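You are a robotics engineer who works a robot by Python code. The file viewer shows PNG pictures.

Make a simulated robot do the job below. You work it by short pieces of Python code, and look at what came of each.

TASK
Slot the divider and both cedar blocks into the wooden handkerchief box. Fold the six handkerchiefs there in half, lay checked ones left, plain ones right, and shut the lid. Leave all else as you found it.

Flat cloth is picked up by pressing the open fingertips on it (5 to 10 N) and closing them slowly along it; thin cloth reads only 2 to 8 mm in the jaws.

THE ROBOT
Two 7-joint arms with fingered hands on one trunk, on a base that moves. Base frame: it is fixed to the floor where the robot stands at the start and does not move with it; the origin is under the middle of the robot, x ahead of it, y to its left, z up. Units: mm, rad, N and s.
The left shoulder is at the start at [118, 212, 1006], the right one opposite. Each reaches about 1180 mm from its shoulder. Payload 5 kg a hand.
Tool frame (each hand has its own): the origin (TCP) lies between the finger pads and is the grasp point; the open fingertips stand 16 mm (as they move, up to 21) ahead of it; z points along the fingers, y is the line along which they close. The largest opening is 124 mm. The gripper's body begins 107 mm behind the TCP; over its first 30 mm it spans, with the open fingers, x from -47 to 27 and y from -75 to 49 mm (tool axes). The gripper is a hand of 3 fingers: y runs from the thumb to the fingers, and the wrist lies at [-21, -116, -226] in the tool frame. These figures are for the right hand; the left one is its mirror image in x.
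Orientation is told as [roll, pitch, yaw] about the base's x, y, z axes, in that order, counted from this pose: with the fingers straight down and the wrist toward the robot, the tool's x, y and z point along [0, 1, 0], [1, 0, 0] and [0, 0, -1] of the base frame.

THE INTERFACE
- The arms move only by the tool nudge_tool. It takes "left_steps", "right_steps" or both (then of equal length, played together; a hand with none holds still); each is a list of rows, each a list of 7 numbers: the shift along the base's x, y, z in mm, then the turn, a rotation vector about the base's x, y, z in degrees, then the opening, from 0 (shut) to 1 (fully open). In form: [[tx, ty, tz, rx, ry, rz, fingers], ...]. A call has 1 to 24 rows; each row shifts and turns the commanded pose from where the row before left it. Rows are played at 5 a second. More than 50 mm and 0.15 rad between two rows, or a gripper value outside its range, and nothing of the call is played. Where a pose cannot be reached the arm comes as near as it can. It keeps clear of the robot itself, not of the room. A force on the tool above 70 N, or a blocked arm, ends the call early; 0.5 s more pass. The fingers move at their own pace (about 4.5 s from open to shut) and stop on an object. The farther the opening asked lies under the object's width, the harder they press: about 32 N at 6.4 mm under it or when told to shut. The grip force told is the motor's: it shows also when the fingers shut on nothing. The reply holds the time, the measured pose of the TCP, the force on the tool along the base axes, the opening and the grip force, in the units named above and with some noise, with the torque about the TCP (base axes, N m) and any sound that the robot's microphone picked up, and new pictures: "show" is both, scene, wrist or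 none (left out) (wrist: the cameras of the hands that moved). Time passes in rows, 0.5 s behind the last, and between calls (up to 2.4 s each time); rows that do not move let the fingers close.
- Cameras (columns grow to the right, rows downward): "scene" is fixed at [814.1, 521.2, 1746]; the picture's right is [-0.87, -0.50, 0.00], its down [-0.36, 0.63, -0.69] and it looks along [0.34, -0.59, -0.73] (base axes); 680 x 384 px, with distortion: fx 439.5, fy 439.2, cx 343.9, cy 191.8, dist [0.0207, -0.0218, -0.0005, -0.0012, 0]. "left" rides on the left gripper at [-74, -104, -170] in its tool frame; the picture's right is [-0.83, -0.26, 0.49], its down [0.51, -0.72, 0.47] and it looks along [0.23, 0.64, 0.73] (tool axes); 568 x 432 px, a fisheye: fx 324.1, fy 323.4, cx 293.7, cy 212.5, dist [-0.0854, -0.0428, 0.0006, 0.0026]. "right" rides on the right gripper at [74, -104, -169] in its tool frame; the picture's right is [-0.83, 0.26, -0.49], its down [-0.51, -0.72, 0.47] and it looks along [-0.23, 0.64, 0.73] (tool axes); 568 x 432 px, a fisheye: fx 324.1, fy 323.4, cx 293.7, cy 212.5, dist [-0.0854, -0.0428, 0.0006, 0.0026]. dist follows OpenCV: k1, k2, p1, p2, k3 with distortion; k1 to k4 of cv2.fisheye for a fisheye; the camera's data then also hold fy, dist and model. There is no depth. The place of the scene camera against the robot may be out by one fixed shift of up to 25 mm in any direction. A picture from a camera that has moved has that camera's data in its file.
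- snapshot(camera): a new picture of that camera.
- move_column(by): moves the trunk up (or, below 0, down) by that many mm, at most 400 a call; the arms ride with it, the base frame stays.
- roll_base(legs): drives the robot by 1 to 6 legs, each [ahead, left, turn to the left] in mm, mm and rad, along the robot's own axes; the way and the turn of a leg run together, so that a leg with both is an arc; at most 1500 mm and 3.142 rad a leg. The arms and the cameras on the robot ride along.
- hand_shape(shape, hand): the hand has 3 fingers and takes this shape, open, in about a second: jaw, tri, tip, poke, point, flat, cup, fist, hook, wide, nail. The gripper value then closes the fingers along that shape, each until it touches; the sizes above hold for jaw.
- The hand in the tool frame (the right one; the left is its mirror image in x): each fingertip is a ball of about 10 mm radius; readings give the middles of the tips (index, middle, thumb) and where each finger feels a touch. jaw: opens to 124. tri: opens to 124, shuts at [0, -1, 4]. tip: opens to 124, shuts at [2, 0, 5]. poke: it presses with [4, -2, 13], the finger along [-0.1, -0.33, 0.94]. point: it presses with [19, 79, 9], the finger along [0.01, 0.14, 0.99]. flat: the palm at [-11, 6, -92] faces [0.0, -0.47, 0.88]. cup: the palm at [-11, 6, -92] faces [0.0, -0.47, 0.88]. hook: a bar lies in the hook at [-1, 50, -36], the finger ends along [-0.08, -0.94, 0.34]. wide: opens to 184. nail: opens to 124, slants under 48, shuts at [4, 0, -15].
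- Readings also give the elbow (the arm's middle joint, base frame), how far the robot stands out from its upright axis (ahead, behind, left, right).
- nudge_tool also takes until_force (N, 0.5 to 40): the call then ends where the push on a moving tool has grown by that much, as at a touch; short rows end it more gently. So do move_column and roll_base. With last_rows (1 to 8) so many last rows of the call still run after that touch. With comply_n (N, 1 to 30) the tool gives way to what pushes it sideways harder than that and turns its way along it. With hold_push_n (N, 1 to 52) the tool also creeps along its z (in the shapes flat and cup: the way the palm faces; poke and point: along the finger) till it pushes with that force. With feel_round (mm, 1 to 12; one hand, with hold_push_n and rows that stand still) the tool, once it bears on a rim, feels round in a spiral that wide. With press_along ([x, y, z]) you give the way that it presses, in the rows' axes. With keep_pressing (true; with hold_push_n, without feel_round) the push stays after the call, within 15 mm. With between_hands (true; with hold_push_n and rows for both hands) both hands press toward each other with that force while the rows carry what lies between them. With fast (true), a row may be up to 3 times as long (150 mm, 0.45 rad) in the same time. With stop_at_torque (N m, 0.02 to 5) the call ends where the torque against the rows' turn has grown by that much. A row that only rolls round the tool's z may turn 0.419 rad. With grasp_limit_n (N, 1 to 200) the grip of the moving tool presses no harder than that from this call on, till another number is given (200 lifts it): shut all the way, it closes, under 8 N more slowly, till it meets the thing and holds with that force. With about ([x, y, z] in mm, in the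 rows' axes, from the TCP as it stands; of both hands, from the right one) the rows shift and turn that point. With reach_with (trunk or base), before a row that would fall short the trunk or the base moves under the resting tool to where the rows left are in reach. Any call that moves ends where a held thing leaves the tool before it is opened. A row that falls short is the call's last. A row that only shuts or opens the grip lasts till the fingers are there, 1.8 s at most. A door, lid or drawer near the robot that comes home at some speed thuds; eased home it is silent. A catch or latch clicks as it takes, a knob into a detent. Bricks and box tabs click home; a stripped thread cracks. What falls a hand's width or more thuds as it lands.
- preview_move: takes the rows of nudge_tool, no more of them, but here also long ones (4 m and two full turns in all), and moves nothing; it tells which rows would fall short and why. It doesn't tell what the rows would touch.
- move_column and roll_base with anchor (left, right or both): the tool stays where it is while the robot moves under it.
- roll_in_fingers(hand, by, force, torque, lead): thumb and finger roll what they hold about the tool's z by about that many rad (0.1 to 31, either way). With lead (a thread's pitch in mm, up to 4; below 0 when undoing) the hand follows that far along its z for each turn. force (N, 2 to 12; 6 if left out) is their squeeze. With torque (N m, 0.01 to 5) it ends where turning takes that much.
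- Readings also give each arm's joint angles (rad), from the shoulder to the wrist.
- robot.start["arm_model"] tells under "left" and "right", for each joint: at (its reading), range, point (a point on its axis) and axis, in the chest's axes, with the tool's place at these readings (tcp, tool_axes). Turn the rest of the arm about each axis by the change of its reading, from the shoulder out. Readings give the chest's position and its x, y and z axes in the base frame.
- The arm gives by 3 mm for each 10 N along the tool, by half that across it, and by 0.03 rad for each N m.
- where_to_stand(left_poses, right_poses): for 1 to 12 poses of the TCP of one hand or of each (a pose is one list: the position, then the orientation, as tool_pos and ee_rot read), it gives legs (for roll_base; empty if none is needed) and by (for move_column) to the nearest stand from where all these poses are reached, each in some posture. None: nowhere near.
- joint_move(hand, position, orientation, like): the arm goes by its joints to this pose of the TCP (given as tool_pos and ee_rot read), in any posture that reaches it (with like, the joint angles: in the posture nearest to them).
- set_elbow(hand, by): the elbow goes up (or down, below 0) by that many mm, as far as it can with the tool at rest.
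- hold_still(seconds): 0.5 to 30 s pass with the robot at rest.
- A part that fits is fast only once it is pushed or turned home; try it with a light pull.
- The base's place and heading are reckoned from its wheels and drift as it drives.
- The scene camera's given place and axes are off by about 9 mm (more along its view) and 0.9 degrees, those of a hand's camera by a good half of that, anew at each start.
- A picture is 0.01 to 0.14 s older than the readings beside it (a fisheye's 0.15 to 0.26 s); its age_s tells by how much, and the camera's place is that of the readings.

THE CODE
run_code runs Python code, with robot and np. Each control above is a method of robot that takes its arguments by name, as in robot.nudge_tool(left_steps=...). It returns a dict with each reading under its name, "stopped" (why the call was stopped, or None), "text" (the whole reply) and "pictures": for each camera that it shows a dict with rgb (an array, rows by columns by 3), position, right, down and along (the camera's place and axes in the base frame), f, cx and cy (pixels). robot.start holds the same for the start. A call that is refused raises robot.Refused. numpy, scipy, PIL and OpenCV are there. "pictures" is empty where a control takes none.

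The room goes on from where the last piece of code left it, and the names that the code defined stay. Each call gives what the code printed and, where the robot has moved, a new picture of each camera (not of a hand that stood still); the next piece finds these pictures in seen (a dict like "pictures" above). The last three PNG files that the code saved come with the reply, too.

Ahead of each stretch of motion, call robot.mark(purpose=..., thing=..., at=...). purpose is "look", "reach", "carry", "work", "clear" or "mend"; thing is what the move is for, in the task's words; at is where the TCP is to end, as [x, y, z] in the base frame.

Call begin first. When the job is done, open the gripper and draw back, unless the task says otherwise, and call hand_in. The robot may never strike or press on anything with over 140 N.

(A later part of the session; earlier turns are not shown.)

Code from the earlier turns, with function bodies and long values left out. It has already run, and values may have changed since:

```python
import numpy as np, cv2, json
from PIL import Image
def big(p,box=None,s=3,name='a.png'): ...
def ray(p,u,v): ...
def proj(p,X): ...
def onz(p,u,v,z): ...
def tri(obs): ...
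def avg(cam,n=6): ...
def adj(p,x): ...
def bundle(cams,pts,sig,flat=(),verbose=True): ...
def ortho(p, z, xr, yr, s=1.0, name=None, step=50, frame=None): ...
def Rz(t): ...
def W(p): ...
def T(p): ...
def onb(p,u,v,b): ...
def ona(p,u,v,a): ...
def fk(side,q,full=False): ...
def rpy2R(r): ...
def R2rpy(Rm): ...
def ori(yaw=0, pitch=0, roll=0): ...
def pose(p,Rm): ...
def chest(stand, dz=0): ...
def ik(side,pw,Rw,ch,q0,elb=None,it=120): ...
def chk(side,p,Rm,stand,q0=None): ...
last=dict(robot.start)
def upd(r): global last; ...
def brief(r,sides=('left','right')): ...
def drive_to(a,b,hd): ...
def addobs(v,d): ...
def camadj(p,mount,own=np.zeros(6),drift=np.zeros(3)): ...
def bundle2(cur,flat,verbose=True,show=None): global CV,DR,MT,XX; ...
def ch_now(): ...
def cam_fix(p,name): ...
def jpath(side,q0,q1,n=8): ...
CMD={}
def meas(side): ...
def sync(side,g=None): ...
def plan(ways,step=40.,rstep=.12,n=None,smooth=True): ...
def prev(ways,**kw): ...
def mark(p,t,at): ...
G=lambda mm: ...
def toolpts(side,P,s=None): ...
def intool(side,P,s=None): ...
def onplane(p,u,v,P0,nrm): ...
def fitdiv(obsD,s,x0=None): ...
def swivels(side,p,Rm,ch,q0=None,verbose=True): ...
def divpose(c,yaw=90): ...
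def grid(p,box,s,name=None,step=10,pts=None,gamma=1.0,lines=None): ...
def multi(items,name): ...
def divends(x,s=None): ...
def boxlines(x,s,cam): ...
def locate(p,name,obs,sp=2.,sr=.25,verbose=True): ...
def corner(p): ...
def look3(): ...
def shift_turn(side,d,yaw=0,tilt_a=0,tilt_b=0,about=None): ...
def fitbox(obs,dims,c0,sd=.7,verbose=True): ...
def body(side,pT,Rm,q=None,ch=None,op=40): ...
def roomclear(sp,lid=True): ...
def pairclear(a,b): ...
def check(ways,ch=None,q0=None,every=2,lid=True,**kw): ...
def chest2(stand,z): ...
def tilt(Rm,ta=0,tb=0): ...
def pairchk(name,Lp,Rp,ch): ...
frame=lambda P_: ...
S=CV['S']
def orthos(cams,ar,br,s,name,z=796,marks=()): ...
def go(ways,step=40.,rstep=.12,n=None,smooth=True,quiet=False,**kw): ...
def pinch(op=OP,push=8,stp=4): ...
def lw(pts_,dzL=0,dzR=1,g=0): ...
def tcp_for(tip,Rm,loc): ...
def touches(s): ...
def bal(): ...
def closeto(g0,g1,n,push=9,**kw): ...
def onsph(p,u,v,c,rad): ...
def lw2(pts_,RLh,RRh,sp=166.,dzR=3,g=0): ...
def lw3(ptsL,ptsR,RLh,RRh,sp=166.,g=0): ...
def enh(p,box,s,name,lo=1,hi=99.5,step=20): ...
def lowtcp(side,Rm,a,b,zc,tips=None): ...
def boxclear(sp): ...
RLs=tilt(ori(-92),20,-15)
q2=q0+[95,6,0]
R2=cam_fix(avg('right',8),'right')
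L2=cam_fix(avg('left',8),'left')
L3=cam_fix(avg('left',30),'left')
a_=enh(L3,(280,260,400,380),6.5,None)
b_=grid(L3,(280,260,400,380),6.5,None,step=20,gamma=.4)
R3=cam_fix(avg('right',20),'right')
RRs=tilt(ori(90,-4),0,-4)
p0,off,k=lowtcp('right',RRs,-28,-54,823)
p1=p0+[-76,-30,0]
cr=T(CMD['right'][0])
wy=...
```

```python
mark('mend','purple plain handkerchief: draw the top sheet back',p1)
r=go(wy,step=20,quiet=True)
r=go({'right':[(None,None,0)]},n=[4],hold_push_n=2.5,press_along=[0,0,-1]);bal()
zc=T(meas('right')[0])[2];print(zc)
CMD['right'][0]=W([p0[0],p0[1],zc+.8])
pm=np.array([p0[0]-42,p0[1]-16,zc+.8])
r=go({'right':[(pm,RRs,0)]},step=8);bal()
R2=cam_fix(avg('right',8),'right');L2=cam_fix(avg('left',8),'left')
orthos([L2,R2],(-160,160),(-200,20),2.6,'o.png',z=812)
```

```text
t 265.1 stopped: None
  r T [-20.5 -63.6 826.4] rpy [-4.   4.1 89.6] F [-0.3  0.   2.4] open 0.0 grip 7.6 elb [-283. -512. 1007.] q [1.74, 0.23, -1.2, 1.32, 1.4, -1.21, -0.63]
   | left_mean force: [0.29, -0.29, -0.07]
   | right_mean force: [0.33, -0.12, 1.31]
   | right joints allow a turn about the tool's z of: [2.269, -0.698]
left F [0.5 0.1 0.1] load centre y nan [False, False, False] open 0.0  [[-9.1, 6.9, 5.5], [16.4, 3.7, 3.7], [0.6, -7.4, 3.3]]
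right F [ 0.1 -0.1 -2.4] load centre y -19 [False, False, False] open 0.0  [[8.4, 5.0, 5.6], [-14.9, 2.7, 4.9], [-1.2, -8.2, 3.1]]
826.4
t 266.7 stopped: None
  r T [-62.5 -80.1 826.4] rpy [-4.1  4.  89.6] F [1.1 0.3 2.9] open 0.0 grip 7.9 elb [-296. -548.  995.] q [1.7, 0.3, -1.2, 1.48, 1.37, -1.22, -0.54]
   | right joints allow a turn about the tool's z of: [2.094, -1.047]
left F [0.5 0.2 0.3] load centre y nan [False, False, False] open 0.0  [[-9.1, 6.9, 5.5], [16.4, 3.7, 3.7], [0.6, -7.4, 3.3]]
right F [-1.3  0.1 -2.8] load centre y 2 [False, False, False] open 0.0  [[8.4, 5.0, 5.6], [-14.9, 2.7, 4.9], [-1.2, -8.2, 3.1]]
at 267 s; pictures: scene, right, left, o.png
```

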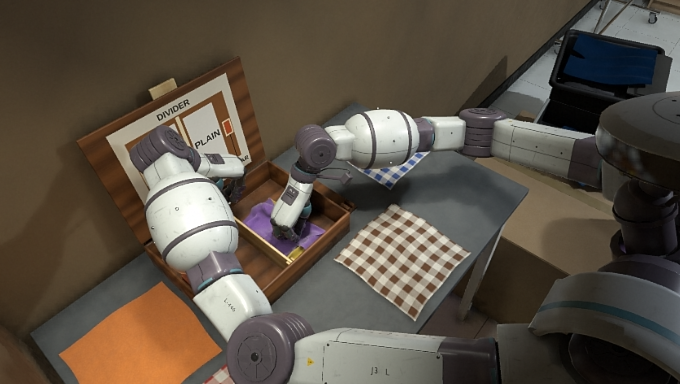

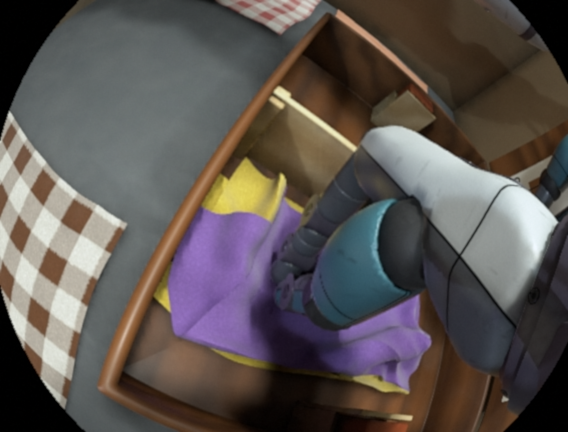

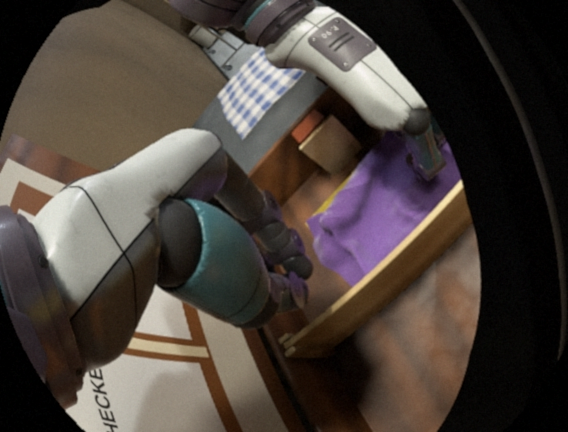

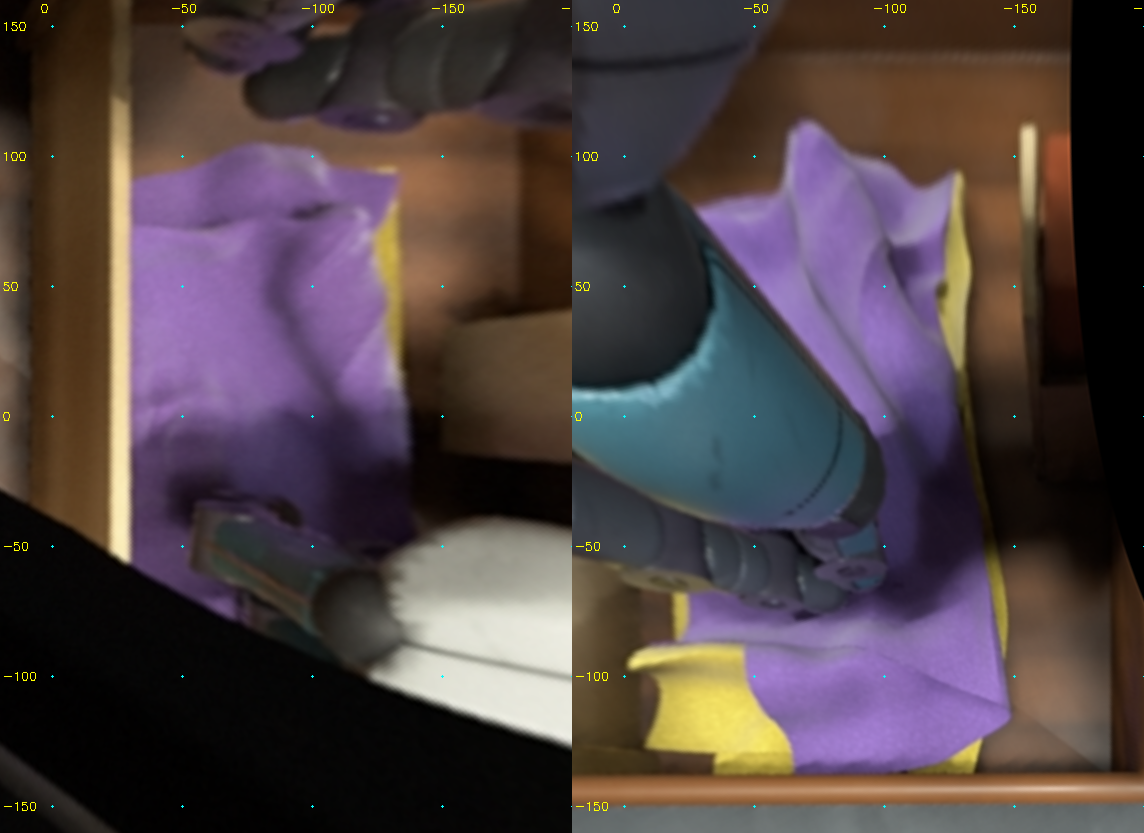

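```python
L3=cam_fix(avg('left',24),'left');sc=dict(S,rgb=avg('scene',16)['rgb'])
multi([(L3,(295,180,415,300),6,dict(step=20,gamma=.6)),(sc,(230,185,310,265),9,dict(step=10,gamma=.7))],'m.png')
orthos([L3,sc],(0,150),(-160,0),4,'o.png',z=808)
print(T(L3['position']))
```

```text
[   6.3  107.1 1080.4]
at 267 s; pictures: m.png, o.png
```

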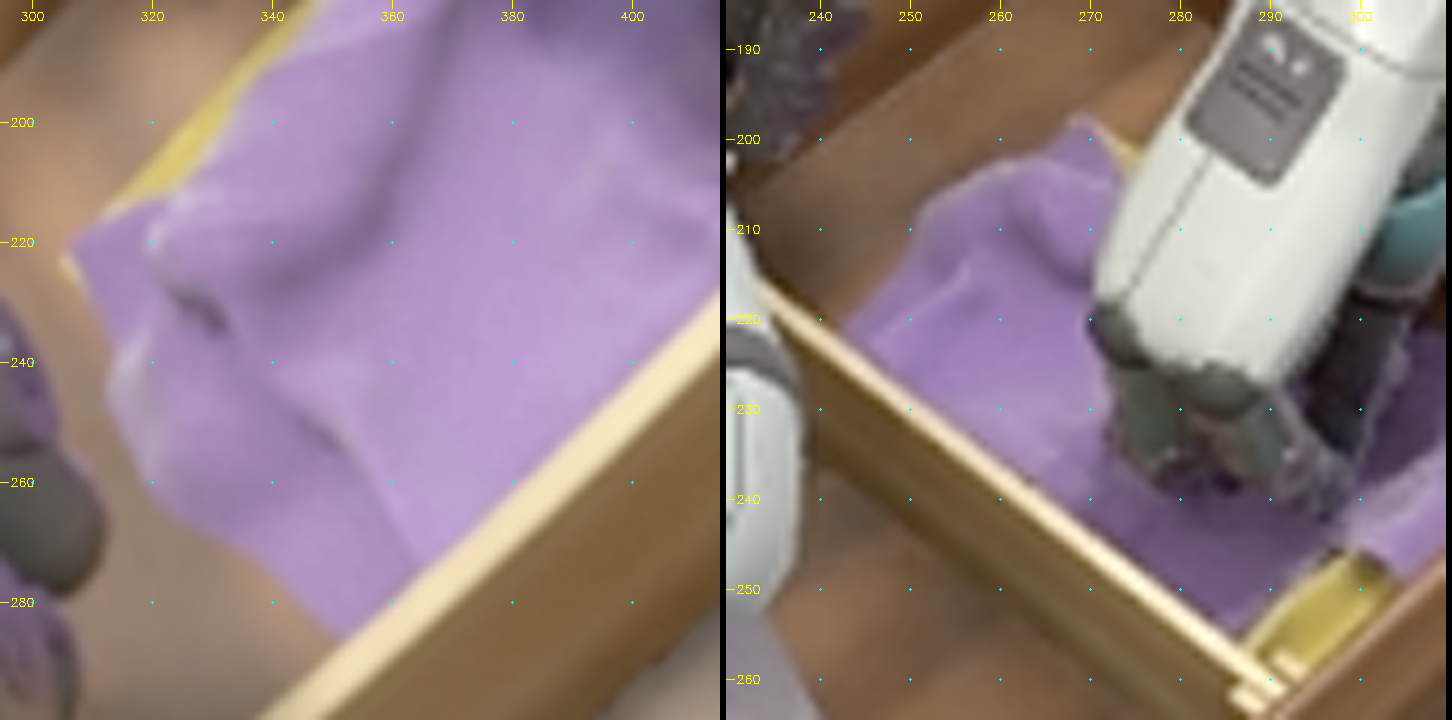

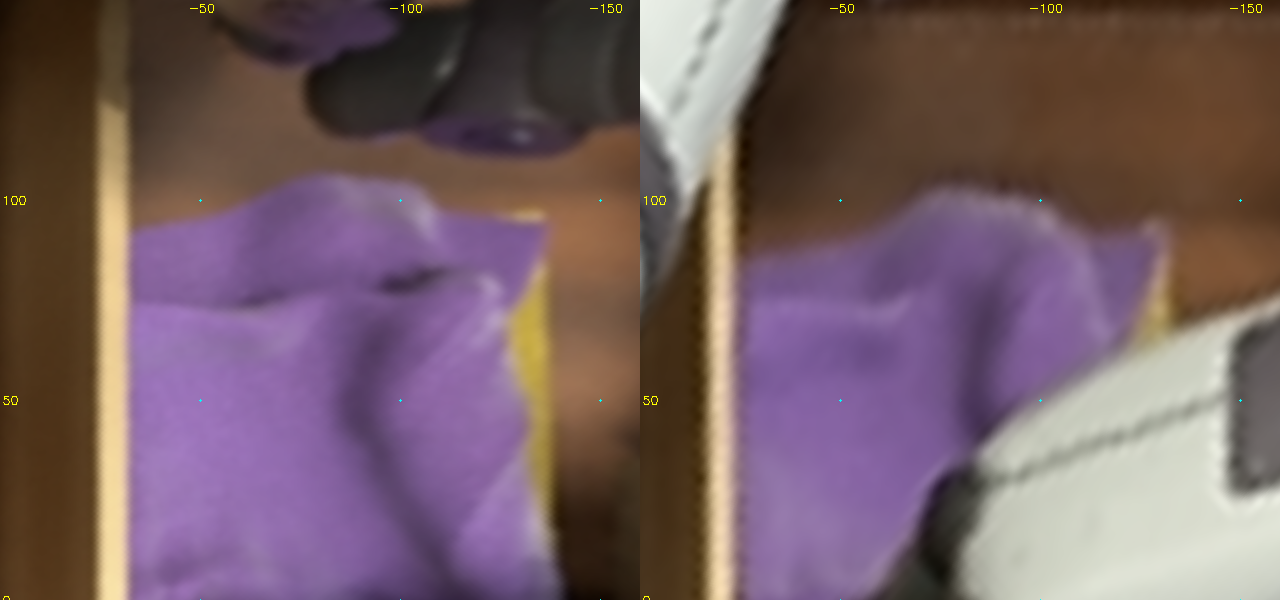

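```python
RLs=tilt(ori(-92),18,-15)
q0,off,k=lowtcp('left',RLs,80,-47,820,tips=[[-8.5,7,5.3],[16,3,3.5],[0,-7.3,3.3]]);print(q0,off)
for p in(q0,q0+[36,3,0]): print(boxclear(body('left',p,RLs,op=0)))
wy={'left':[(q0+[0,-4,45],RLs,0),(q0,RLs,0)]}
check({'left':wy['left']+[(q0+[36,3,0],RLs,0)]},step=20,every=2)
```

```text
[ 86.6 -42.3 829.1] [[-6.6 -4.7 -9.1]
 [16.5 -2.3 -0.2]
 [ 0.5  8.  -0.8]]
{'div': (11, 4)}
{'div': (8, 4), 'back': (5, 1)}
0 (67, 2, 8) l e0 elb[-329, 207, 1036] {} | r e0 elb[-296, -547, 995] {}
2 (53, 7, 8) l e0 elb[-331, 205, 1028] {} | r e0 elb[-296, -547, 995] {}
4 (49, 8, 8) l e0 elb[-338, 205, 1012] {} | r e0 elb[-296, -547, 995] {}
6 (51, 11, 7) l e0 elb[-333, 197, 1012] {} | r e0 elb[-296, -547, 995] {}
7 (61, 11, 7) l e0 elb[-320, 177, 1020] {'lid': (20, 1)} | r e0 elb[-296, -547, 995] {}
at 267 s; pictures: none, as the robot has not moved
```

```python
mark('mend','handkerchief stack in the right compartment: slide it back',q0+[30,3,0])
r=go(wy,step=18,quiet=True)
r=go({'left':[(None,None,0)],'right':[(None,None,0)]},n=[4],hold_push_n=4,press_along=[0,0,-1],quiet=True);bal()
cl=T(CMD['left'][0]);cr=T(CMD['right'][0]);print(cl,cr)
r=go({'left':[(cl+[30,3,0],None,0)],'right':[(cr+[31,15,0],None,0)]},step=6,hold_push_n=4,press_along=[0,0,-1]);bal()
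R2=cam_fix(avg('right',8),'right');L2=cam_fix(avg('left',8),'left')
orthos([L2,R2],(-160,160),(-200,20),2.6,'o.png',z=810)
```

```text
left F [ 1.1 -0.8 -4. ] load centre y -13 [False, False, False] open 0.0  [[-9.2, 6.1, 4.5], [14.5, 2.8, 4.5], [0.6, -7.2, 3.9]]
right F [-1.8 -0.3 -4.9] load centre y -7 [False, False, False] open 0.0  [[8.3, 3.9, 4.8], [-14.9, 2.7, 4.9], [-1.2, -8.2, 3.1]]
[ 86.6 -42.3 823.3] [-62.4 -79.6 824.7]
t 271.6 stopped: None
  l T [116.2 -38.9 824. ] rpy [ 15.   17.7 -87.3] F [-0.5 -0.5  4.1] open 0.0 grip 7.2 elb [-324.  182. 1015.] q [1.71, 0.48, -0.99, 1.13, 1.26, -1.38, -1.15]
  r T [-32.5 -65.1 826.3] rpy [-3.9  4.1 89.6] F [-0.3 -0.5  2.9] open 0.0 grip 7.6 elb [-287. -518. 1001.] q [1.72, 0.24, -1.19, 1.36, 1.38, -1.22, -0.6]
   | left joints allow a turn about the tool's z of: [1.222, -1.222]
   | right joints allow a turn about the tool's z of: [1.571, -1.047]
left F [ 0.5 -0.8 -4.1] load centre y -11 [False, False, False] open 0.0  [[-9.2, 6.1, 4.5], [14.5, 2.8, 4.5], [0.6, -7.2, 3.9]]
right F [ 0.1 -0.7 -2.9] load centre y -13 [False, False, False] open 0.0  [[8.3, 3.9, 4.8], [-14.9, 2.7, 4.9], [-1.2, -8.2, 3.1]]
at 273 s; pictures: scene, right, left, o.png
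```

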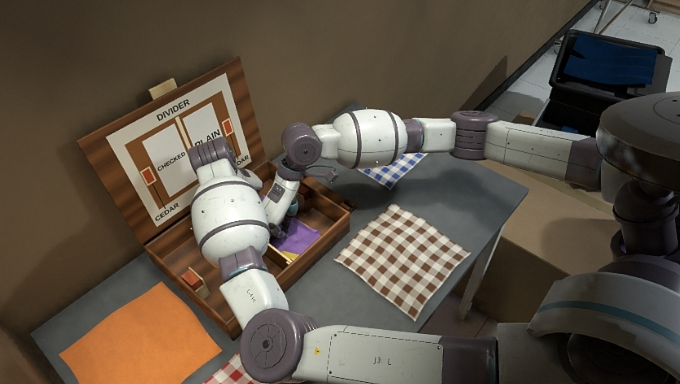

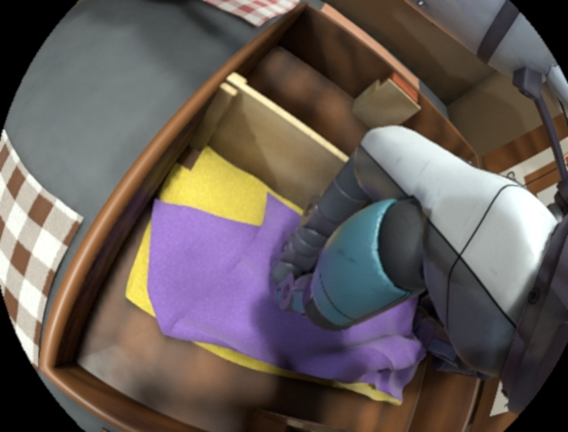

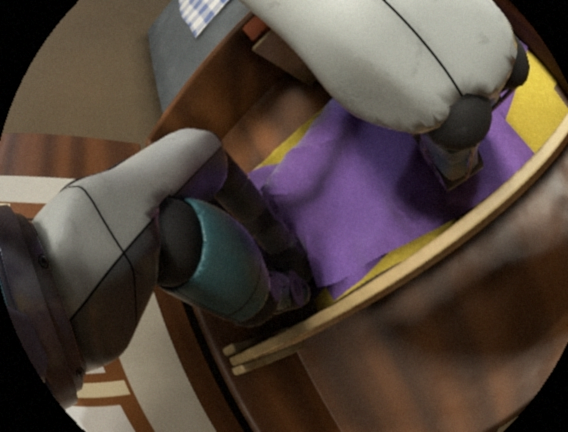

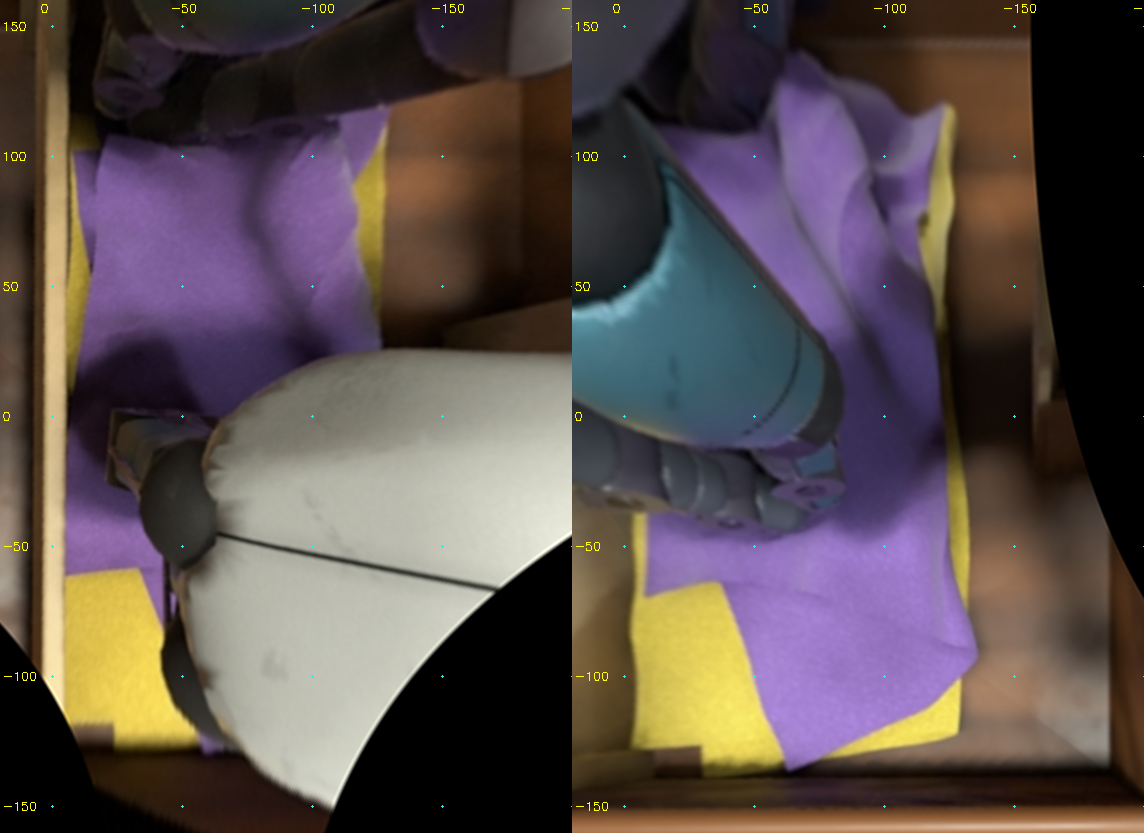

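```python
r=go({'left':[(None,None,0)]},n=[3],hold_push_n=8,press_along=[0,0,-1],keep_pressing=True,quiet=True)
cr=T(meas('right')[0]);CMD['right'][0]=W([cr[0],cr[1],826.9]);cr=T(CMD['right'][0])
mark('mend','purple plain handkerchief: draw the top sheet back',cr+[-62,-10,0])
r=go({'right':[(cr+[-18,0,0],None,0)]},step=6);bal()
R2=cam_fix(avg('right',8),'right');L2=cam_fix(avg('left',8),'left')
orthos([L2,R2],(-160,160),(-200,20),2.6,'o.png',z=810)
```

```text
t 276.6 stopped: None
  r T [-50.7 -64.9 826.6] rpy [-4.1  4.  89.6] F [1.1 0.2 2.9] open 0.0 grip 7.3 elb [-291. -527.  996.] q [1.71, 0.26, -1.19, 1.42, 1.36, -1.22, -0.56]
   | left_still pressing with: 8
   | right joints allow a turn about the tool's z of: [1.745, -1.047]
left F [ 0.5 -1.8 -7.4] load centre y -5 [False, False, False] open 0.0  [[-9.0, 5.4, 4.3], [14.5, 2.8, 4.5], [0.6, -7.2, 3.9]]
right F [-1.3  0.  -2.8] load centre y 16 [False, False, False] open 0.0  [[8.3, 3.9, 4.8], [-14.9, 2.7, 4.9], [-1.2, -8.2, 3.1]]
at 278 s; pictures: scene, right, o.png
```

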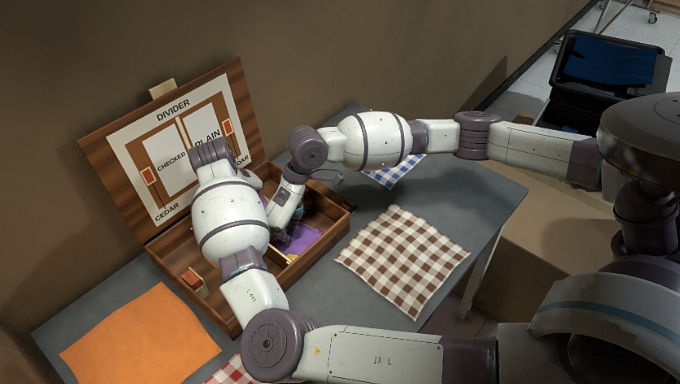

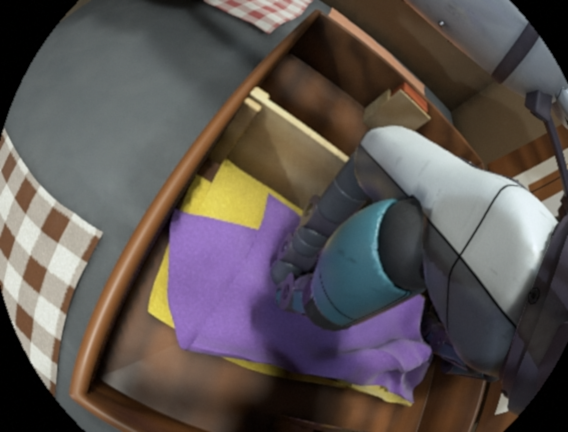

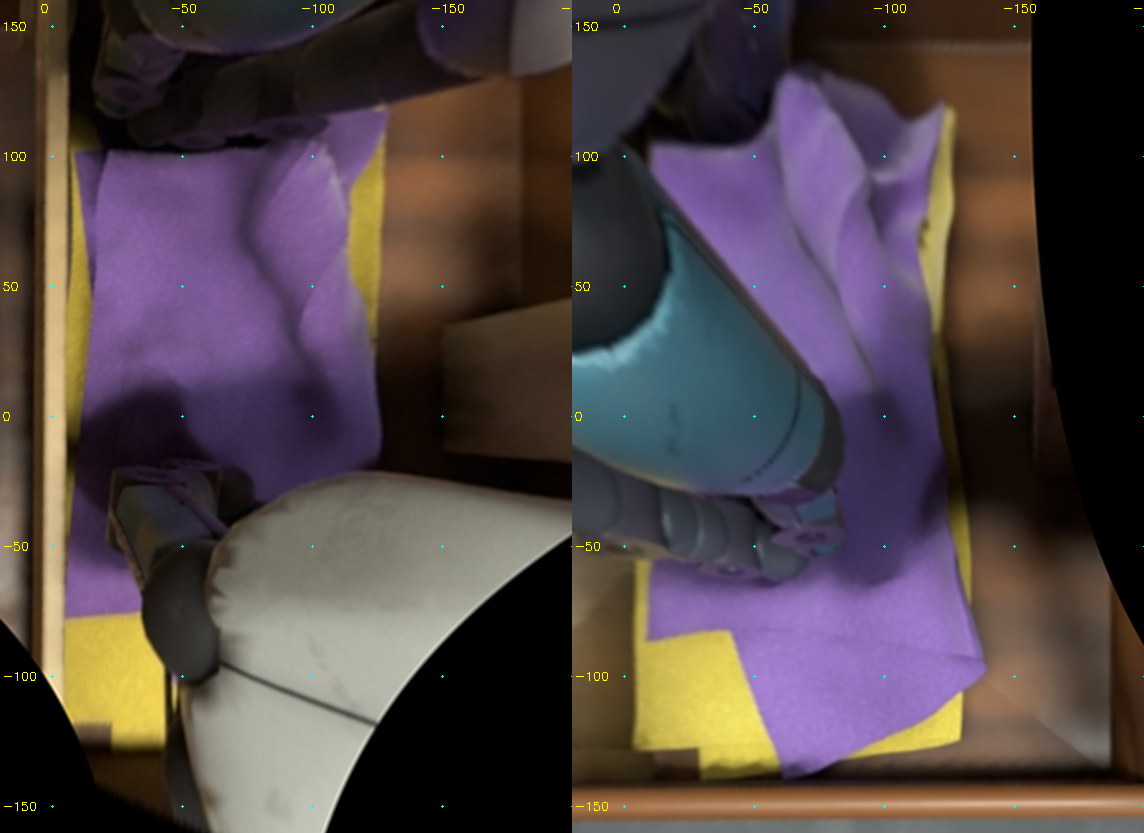

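```python
cr=T(CMD['right'][0])
r=go({'right':[(cr+[-24,-9,.3],None,0)]},step=6);bal()
R2=cam_fix(avg('right',8),'right');L2=cam_fix(avg('left',8),'left')
orthos([L2,R2],(-160,160),(-200,20),2.6,'o.png',z=810)
```

```text
t 281.6 stopped: None
  r T [-74.2 -73.6 826.3] rpy [-4.1  4.  89.6] F [ 0.8 -0.6  2.8] open 0.0 grip 7.4 elb [-297. -546.  989.] q [1.69, 0.3, -1.19, 1.51, 1.35, -1.23, -0.51]
   | left_still pressing with: 8
   | right joints allow a turn about the tool's z of: [1.92, -1.222]
left F [ 0.5 -1.2 -7.1] load centre y -11 [False, False, False] open 0.0  [[-9.0, 5.4, 4.3], [14.9, 2.3, 3.2], [0.3, -7.6, 2.8]]
right F [-1.  -0.7 -2.7] load centre y 2 [False, False, False] open 0.0  [[8.3, 3.9, 4.8], [-14.9, 2.7, 4.9], [-1.2, -8.2, 3.1]]
at 283 s; pictures: scene, right, o.png
```

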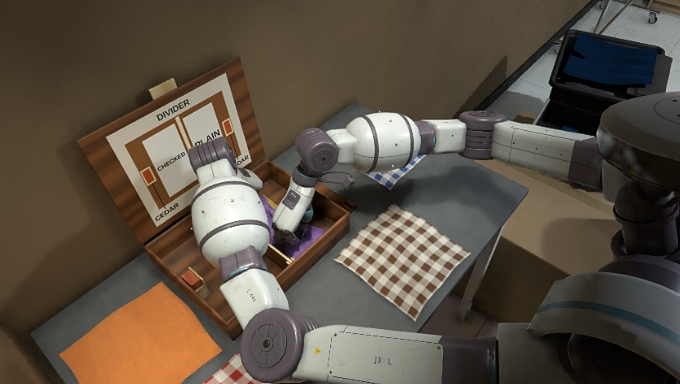

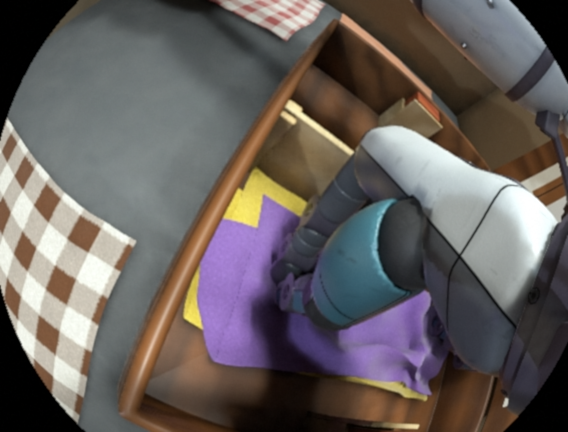

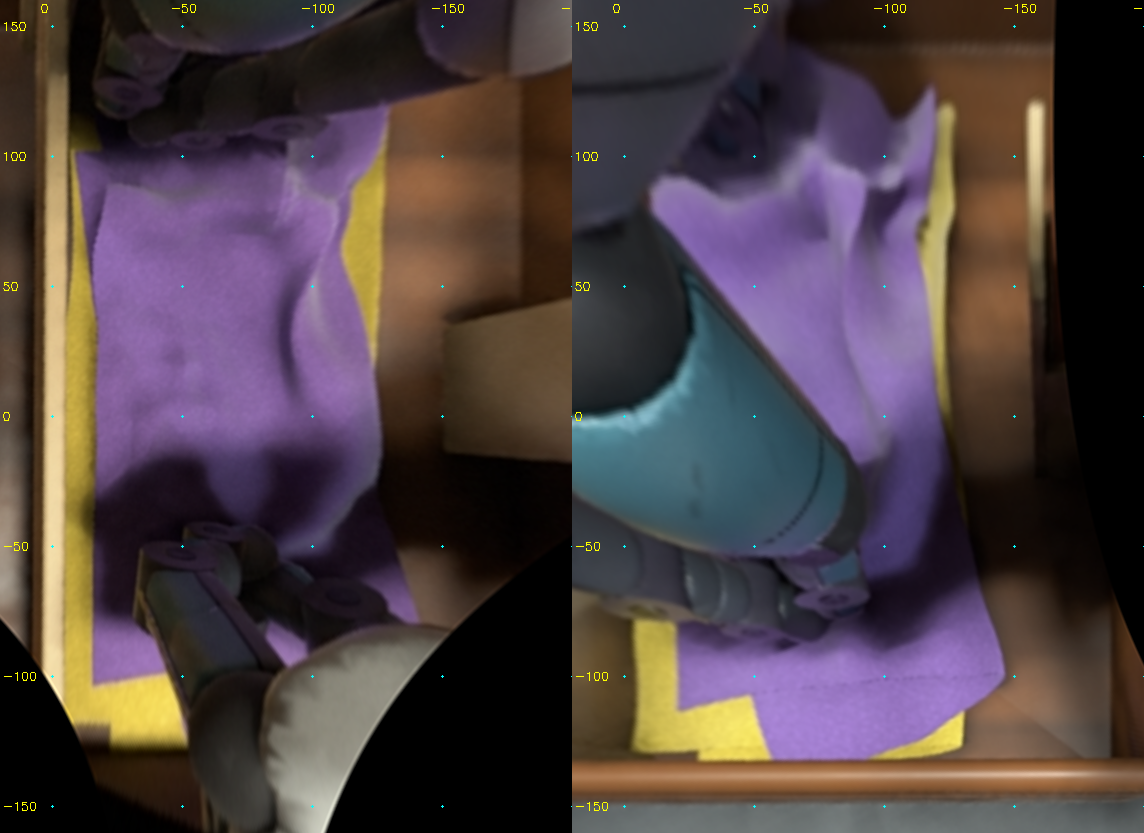

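```python
cr=T(CMD['right'][0])
r=go({'right':[(cr+[-16,-25,.2],None,0)]},step=6,quiet=True);bal()
cr=T(CMD['right'][0]);sync('left',0);cl=T(CMD['left'][0])
mark('clear','purple plain handkerchief',[-200,-190,925])
wy={'right':[(cr+[0,0,22],None,0),([-110,-125,900],ori(90),G(30)),([-215,-190,925],ori(90),G(60))],'left':[(cl+[-2,-3,22],None,0),([85,-65,880],tilt(ori(-96),8,-15),G(30)),([55,-85,915],tilt(ori(-96),0,-12),G(60))]}
r=go(wy,step=28)
R2=cam_fix(avg('right',8),'right');L2=cam_fix(avg('left',8),'left');sc=dict(S,rgb=avg('scene',8)['rgb'])
orthos([L2,sc],(-160,160),(-200,20),2.6,'o.png',z=808)
```

```text
left F [ 0.5 -1.7 -7.5] load centre y -4 [False, False, False] open 0.0  [[-9.0, 5.4, 4.3], [14.9, 2.3, 3.2], [0.3, -7.6, 2.8]]
right F [-1.9  0.8 -3.6] load centre y 13 [False, False, False] open 0.0  [[8.0, 4.5, 5.7], [-14.9, 2.7, 4.9], [-1.2, -8.2, 3.1]]
t 289.0 stopped: None
  r T [-214.3 -189.9  923.1] rpy [-0.2  0.3 89.8] F [0.3 0.1 0.5] open 57.4 grip 0.0 elb [-355. -691. 1006.] q [1.66, 0.63, -1.06, 2.02, 1.5, -1.31, -0.3]
  l T [ 54.6 -84.9 911.7] rpy [ 12.    1.2 -95.9] F [ 0.1 -0.2  0. ] open 58.0 grip 0.0 elb [-341.  211. 1008.] q [1.67, 0.54, -0.82, 1.31, 1.52, -1.47, -1.16]
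   | left joints allow a turn about the tool's z of: [2.094, -2.618]
   | right joints allow a turn about the tool's z of: [2.793, -2.967]
at 289 s; pictures: scene, right, left, o.png
```

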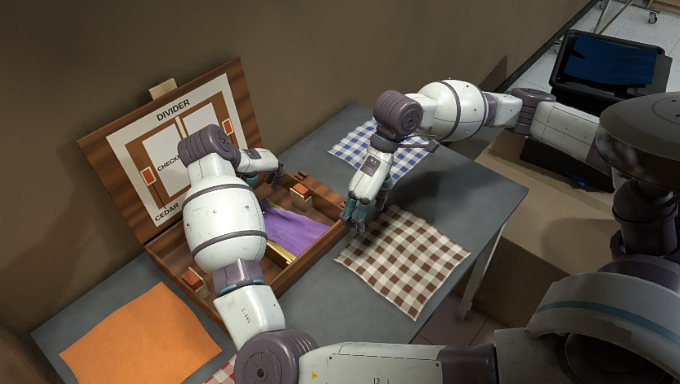

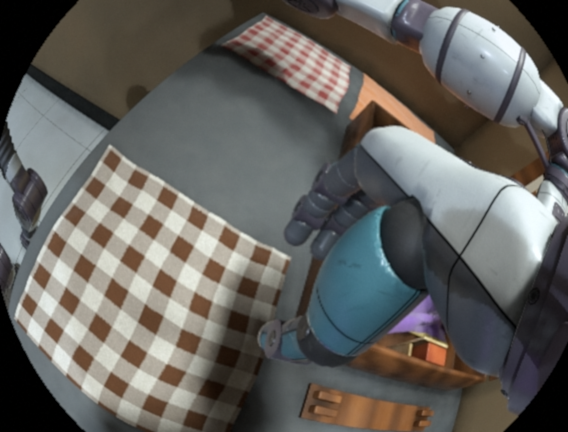

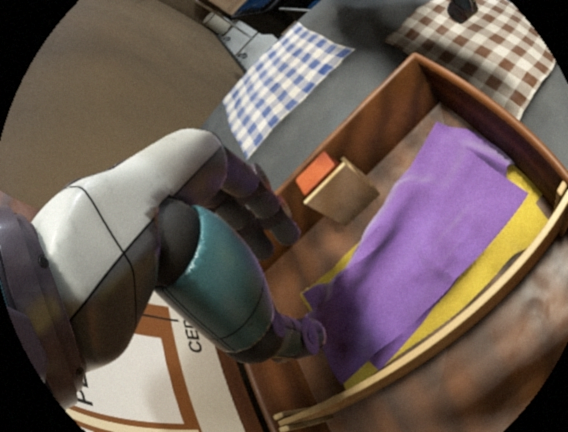

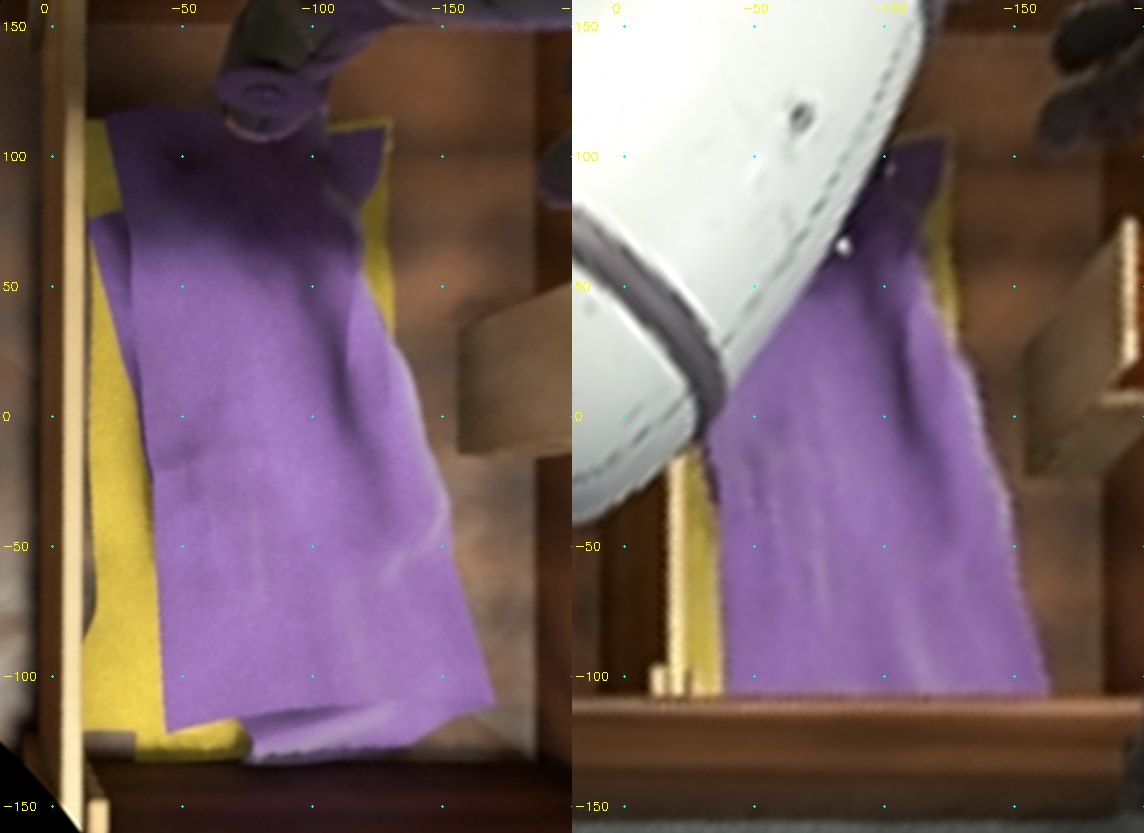

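```python
L3=cam_fix(avg('left',20),'left')
orthos([L3],(20,140),(-80,10),6,'o.png',z=806,marks=[(66,-22),(101,-16)])
grid(L3,(440,110,568,240),6,'l.png',step=20,gamma=.7)
def bodyP(side,pT,Rm,q=None,ch=None):
    m=1 if side=='right' else -1
    loc=[((19,78,-1),10),((18,74,-30),13),((16,68,-62),15),((-16,38,-45),16),((0,-45,-35),18),((0,-52,-65),21),((0,-48,-105),27),((-3,35,-85),30),((-10,10,-110),35)]
    Pw=np.array([[m*x,y,z] for (x,y,z),_ in loc])@Rm.T+W(pT)
    return [(T(p),r_) for p,(_,r_) in zip(Pw,loc)]+body(side,pT,Rm,q,ch,0)[9:]
ch=ch_now();tipP=[19,78,-1]
RLp=tilt(ori(-90),12,-5)
qp,off,k=lowtcp('left',RLp,-104,-52,817,tips=[[-8.5,7,5.3],[16,3,3.5],[0,-7.3,3.3]]);print(qp,off,boxclear(body('left',qp,RLp,op=0)))
qL,e,Pj=ik('left',W(qp),RLp,ch,np.array(last['left_joint angles']));print('left',e,qL.round(2),Pj[3].round());sL=body('left',qp,RLp,qL,ch,0);print(roomclear(sL))
for yaw,ta,tb in[(60,0,0),(70,5,-8),(60,8,-5),(80,5,-15)]:
    Rp=tilt(ori(yaw),ta,tb)
    for tip in([66,-22,820],[101,-16,820]):
        p=tcp_for(tip,Rp,tipP);q,e,Pj=ik('right',W(p),Rp,ch,np.array(last['right_joint angles']));sp=bodyP('right',p,Rp,q,ch)
        print(yaw,ta,tb,p.round(),'e%.0f'%e,q.round(1),Pj[3].round(),boxclear(sp),{k:v for k,v in roomclear(sp).items() if v[0]<30},pairclear(sL,sp))
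```

```text
[-96.1 -46.3 824.4] [[-7.9 -5.7 -7.4]
 [16.3 -2.2 -2.6]
 [ 0.1  7.8 -1.7]] {'div': (11, 5)}
left 0.014467230391659178 [ 1.5  0.8 -0.9  1.8  1.4 -1.5 -0.8] [-428.  296.  970.]
{'back': (246, 10), 'left': (139, 17), 'lid': (209, 10), 'table': (110, 17), 'box': (96, 9)}
60 0 0 [ 43. -99. 819.] e0 [ 1.7  0.3 -1.1  1.3  1.2 -1.1 -0.2] [-294. -533.  989.] {'div': (12, 0), 'rpock': (1, 5)} {} (47, 7, 11)
60 0 0 [ 78. -93. 819.] e0 [ 1.7  0.2 -1.1  1.1  1.2 -1.1 -0.3] [-284. -504. 1001.] {'div': (6, 0)} {} (52, 7, 11)
70 5 -8 [  58. -101.  811.] e0 [ 1.6  0.3 -1.1  1.3  1.3 -1.  -0.5] [-306. -544.  969.] {'div': (12, 0), 'rwall': (12, 5), 'rpock': (-14, 5)} {} (65, 7, 11)
70 5 -8 [ 93. -95. 811.] e0 [ 1.7  0.2 -1.1  1.1  1.3 -1.  -0.6] [-294. -514.  981.] {'div': (6, 0)} {'lid': (29, 3)} (69, 7, 11)
60 8 -5 [ 45. -98. 806.] e0 [ 1.6  0.3 -1.1  1.4  1.2 -0.9 -0.2] [-317. -557.  954.] {'div': (12, 0), 'rpock': (-14, 5)} {} (49, 7, 11)
60 8 -5 [ 80. -92. 806.] e0 [ 1.6  0.3 -1.1  1.2  1.2 -0.9 -0.3] [-304. -529.  965.] {'div': (6, 0), 'rpock': (5, 5)} {} (49, 7, 11)
80 5 -15 [  73. -102.  814.] e0 [ 1.6  0.3 -1.1  1.3  1.3 -1.  -0.7] [-304. -539.  972.] {'div': (12, 0), 'rwall': (10, 5), 'rpock': (2, 5)} {} (82, 7, 11)
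80 5 -15 [108. -96. 814.] e0 [ 1.7  0.2 -1.1  1.1  1.4 -1.  -0.8] [-292. -508.  984.] {'div': (6, 0), 'back': (14, 3)} {'lid': (25, 3)} (88, 7, 11)
at 289 s; pictures: o.png, l.png
```

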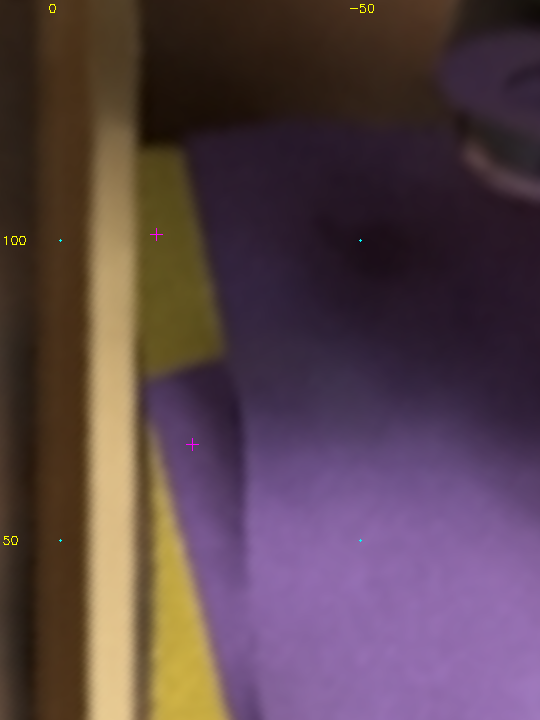

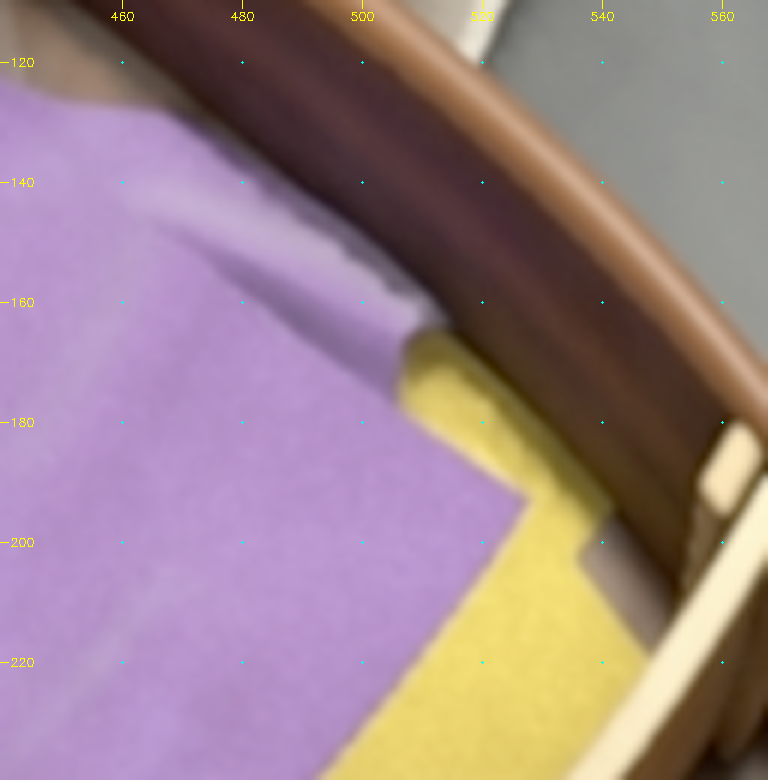

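```python
for yaw,ta,tb in[(80,-8,-15),(70,-8,-10),(75,-5,-15)]:
    Rp=tilt(ori(yaw),ta,tb)
    for tip in([64,-22,820],[98,-18,820]):
        p=tcp_for(tip,Rp,tipP);q,e,Pj=ik('right',W(p),Rp,ch,np.array(last['right_joint angles']));sp=bodyP('right',p,Rp,q,ch)
        print(yaw,ta,tb,p.round(),'e%.0f'%e,q.round(1),Pj[3].round(),boxclear(sp),{k:v for k,v in roomclear(sp).items() if v[0]<30},pairclear(sL,sp))
Rp=tilt(ori(76),-6,-14);pP=tcp_for([64,-22,820],Rp,tipP);print(pP)
wy={'left':[([20,20,940],tilt(ori(-93),0,-8),0),([-70,60,940],ori(-90),0),([-100,40,940],ori(-90),0),(qp+[0,0,65],tilt(ori(-90),6,-4),0)],
    'right':[([-130,-240,935],ori(86),0),([0,-240,940],tilt(ori(80),0,-8),0),([60,-190,940],tilt(ori(78),-3,-12),0),(pP+[0,-4,85],Rp,0)]}
check(wy,step=40,every=1)
```

```text
80 -8 -15 [  66. -101.  831.] e0 [ 1.7  0.2 -1.2  1.3  1.2 -1.1 -0.5] [-283. -519. 1010.] {'div': (9, 1), 'rpock': (11, 4)} {} (55, 7, 11)
80 -8 -15 [100. -97. 831.] e0 [ 1.8  0.2 -1.2  1.1  1.2 -1.1 -0.6] [-276. -492. 1021.] {'div': (5, 1)} {} (61, 7, 11)
70 -8 -10 [  54. -101.  828.] e0 [ 1.7  0.3 -1.2  1.3  1.1 -1.1 -0.3] [-286. -525. 1006.] {'div': (9, 1), 'rpock': (4, 4)} {} (41, 7, 11)
70 -8 -10 [ 88. -97. 828.] e0 [ 1.8  0.2 -1.2  1.2  1.1 -1.1 -0.4] [-278. -499. 1016.] {'div': (5, 1)} {} (45, 7, 11)
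75 -5 -15 [  61. -102.  825.] e0 [ 1.7  0.3 -1.2  1.3  1.1 -1.1 -0.4] [-293. -535.  994.] {'div': (11, 1), 'rpock': (3, 4)} {} (48, 7, 11)
75 -5 -15 [ 95. -98. 825.] e0 [ 1.7  0.2 -1.2  1.2  1.1 -1.  -0.5] [-284. -510. 1004.] {'div': (7, 1)} {} (52, 7, 11)
[  61.8 -101.9  827.1]
0 (187, 2, 7) l e0 elb[-354, 235, 1015] {} | r e0 elb[-360, -702, 1012] {}
1 (187, 2, 2) l e0 elb[-367, 257, 1019] {} | r e0 elb[-361, -706, 1017] {}
2 (188, 2, 2) l e0 elb[-379, 273, 1021] {} | r e0 elb[-356, -703, 1021] {}
3 (186, 2, 2) l e0 elb[-391, 287, 1021] {} | r e0 elb[-351, -697, 1024] {}
4 (186, 2, 2) l e0 elb[-407, 303, 1019] {} | r e0 elb[-344, -688, 1027] {}
5 (191, 2, 2) l e0 elb[-424, 319, 1017] {} | r e0 elb[-335, -676, 1031] {}
6 (195, 2, 2) l e0 elb[-436, 329, 1015] {} | r e0 elb[-326, -661, 1034] {}
7 (187, 2, 2) l e0 elb[-447, 336, 1013] {} | r e0 elb[-307, -630, 1042] {}
8 (171, 2, 2) l e0 elb[-451, 339, 1010] {} | r e0 elb[-292, -599, 1049] {}
9 (145, 2, 2) l e0 elb[-447, 334, 1007] {} | r e0 elb[-285, -578, 1051] {}
10 (106, 7, 7) l e0 elb[-438, 322, 998] {} | r e0 elb[-279, -557, 1049] {}
11 (72, 7, 11) l e0 elb[-424, 302, 986] {} | r e0 elb[-275, -535, 1046] {}
at 289 s; pictures: none, as the robot has not moved
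```

```python
Rp=tilt(ori(80),-8,-15);pP=tcp_for([64,-22,820],Rp,tipP)
mark('mend','purple plain handkerchief: draw the lower layer forward',pP)
r=upd(robot.hand_shape(shape='point',hand='right'));CMD['right'][2]=1.
print([l for l in last['text'].split('\n') if 'right_fingertips' in l or 'right_open' in l])
wy={'left':[([20,10,935],tilt(ori(-93),0,-8),0),([-70,30,935],ori(-90),0),([-98,0,925],ori(-90),0),(qp+[0,0,55],tilt(ori(-90),6,-4),0)],
    'right':[([-130,-235,935],ori(86),1),([0,-230,935],tilt(ori(82),0,-8),1),([60,-175,925],tilt(ori(80),-4,-12),1),(pP+[0,-4,65],Rp,1)]}
r=go(wy,step=40)
print([l for l in last['text'].split('\n') if 'right_fingertips' in l or 'right_open' in l])
R2=cam_fix(avg('right',8),'right');L2=cam_fix(avg('left',8),'left')
orthos([L2,R2],(-160,160),(-200,20),2.6,'o.png',z=806,marks=[(64,-22),(-104,-52)])
```

```text
['right_opening: 0.0', 'right_fingertips: [[19.2, 79.4, -0.9], [-14.2, -10.7, -62.4], [23.5, 40.1, -33.5]]']
t 294.1 stopped: None
  l T [-95.2 -44.3 875.3] rpy [  4.    6.1 -89.6] F [ 0.6  0.2 -0.1] open 0.0 grip 2.8 elb [-427.  304.  983.] q [1.5, 0.78, -0.82, 1.74, 1.53, -1.48, -0.82]
  r T [  67.4 -104.7  893.7] rpy [-16.4   5.4  78. ] F [ 0.1 -0.2  0.4] open 119.0 grip 0.1 elb [-273. -523. 1044.] q [1.82, 0.25, -1.17, 1.3, 1.2, -1.18, -0.52]
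   | left joints allow a turn about the tool's z of: [1.571, -2.094]
   | right joints allow a turn about the tool's z of: [1.571, -1.396]
['right_opening: 119.0', 'right_fingertips: [[19.1, 77.0, -0.1], [-13.9, -8.5, -69.3], [23.4, 38.3, -33.1]]']
at 294 s; pictures: scene, right, left, o.png
```

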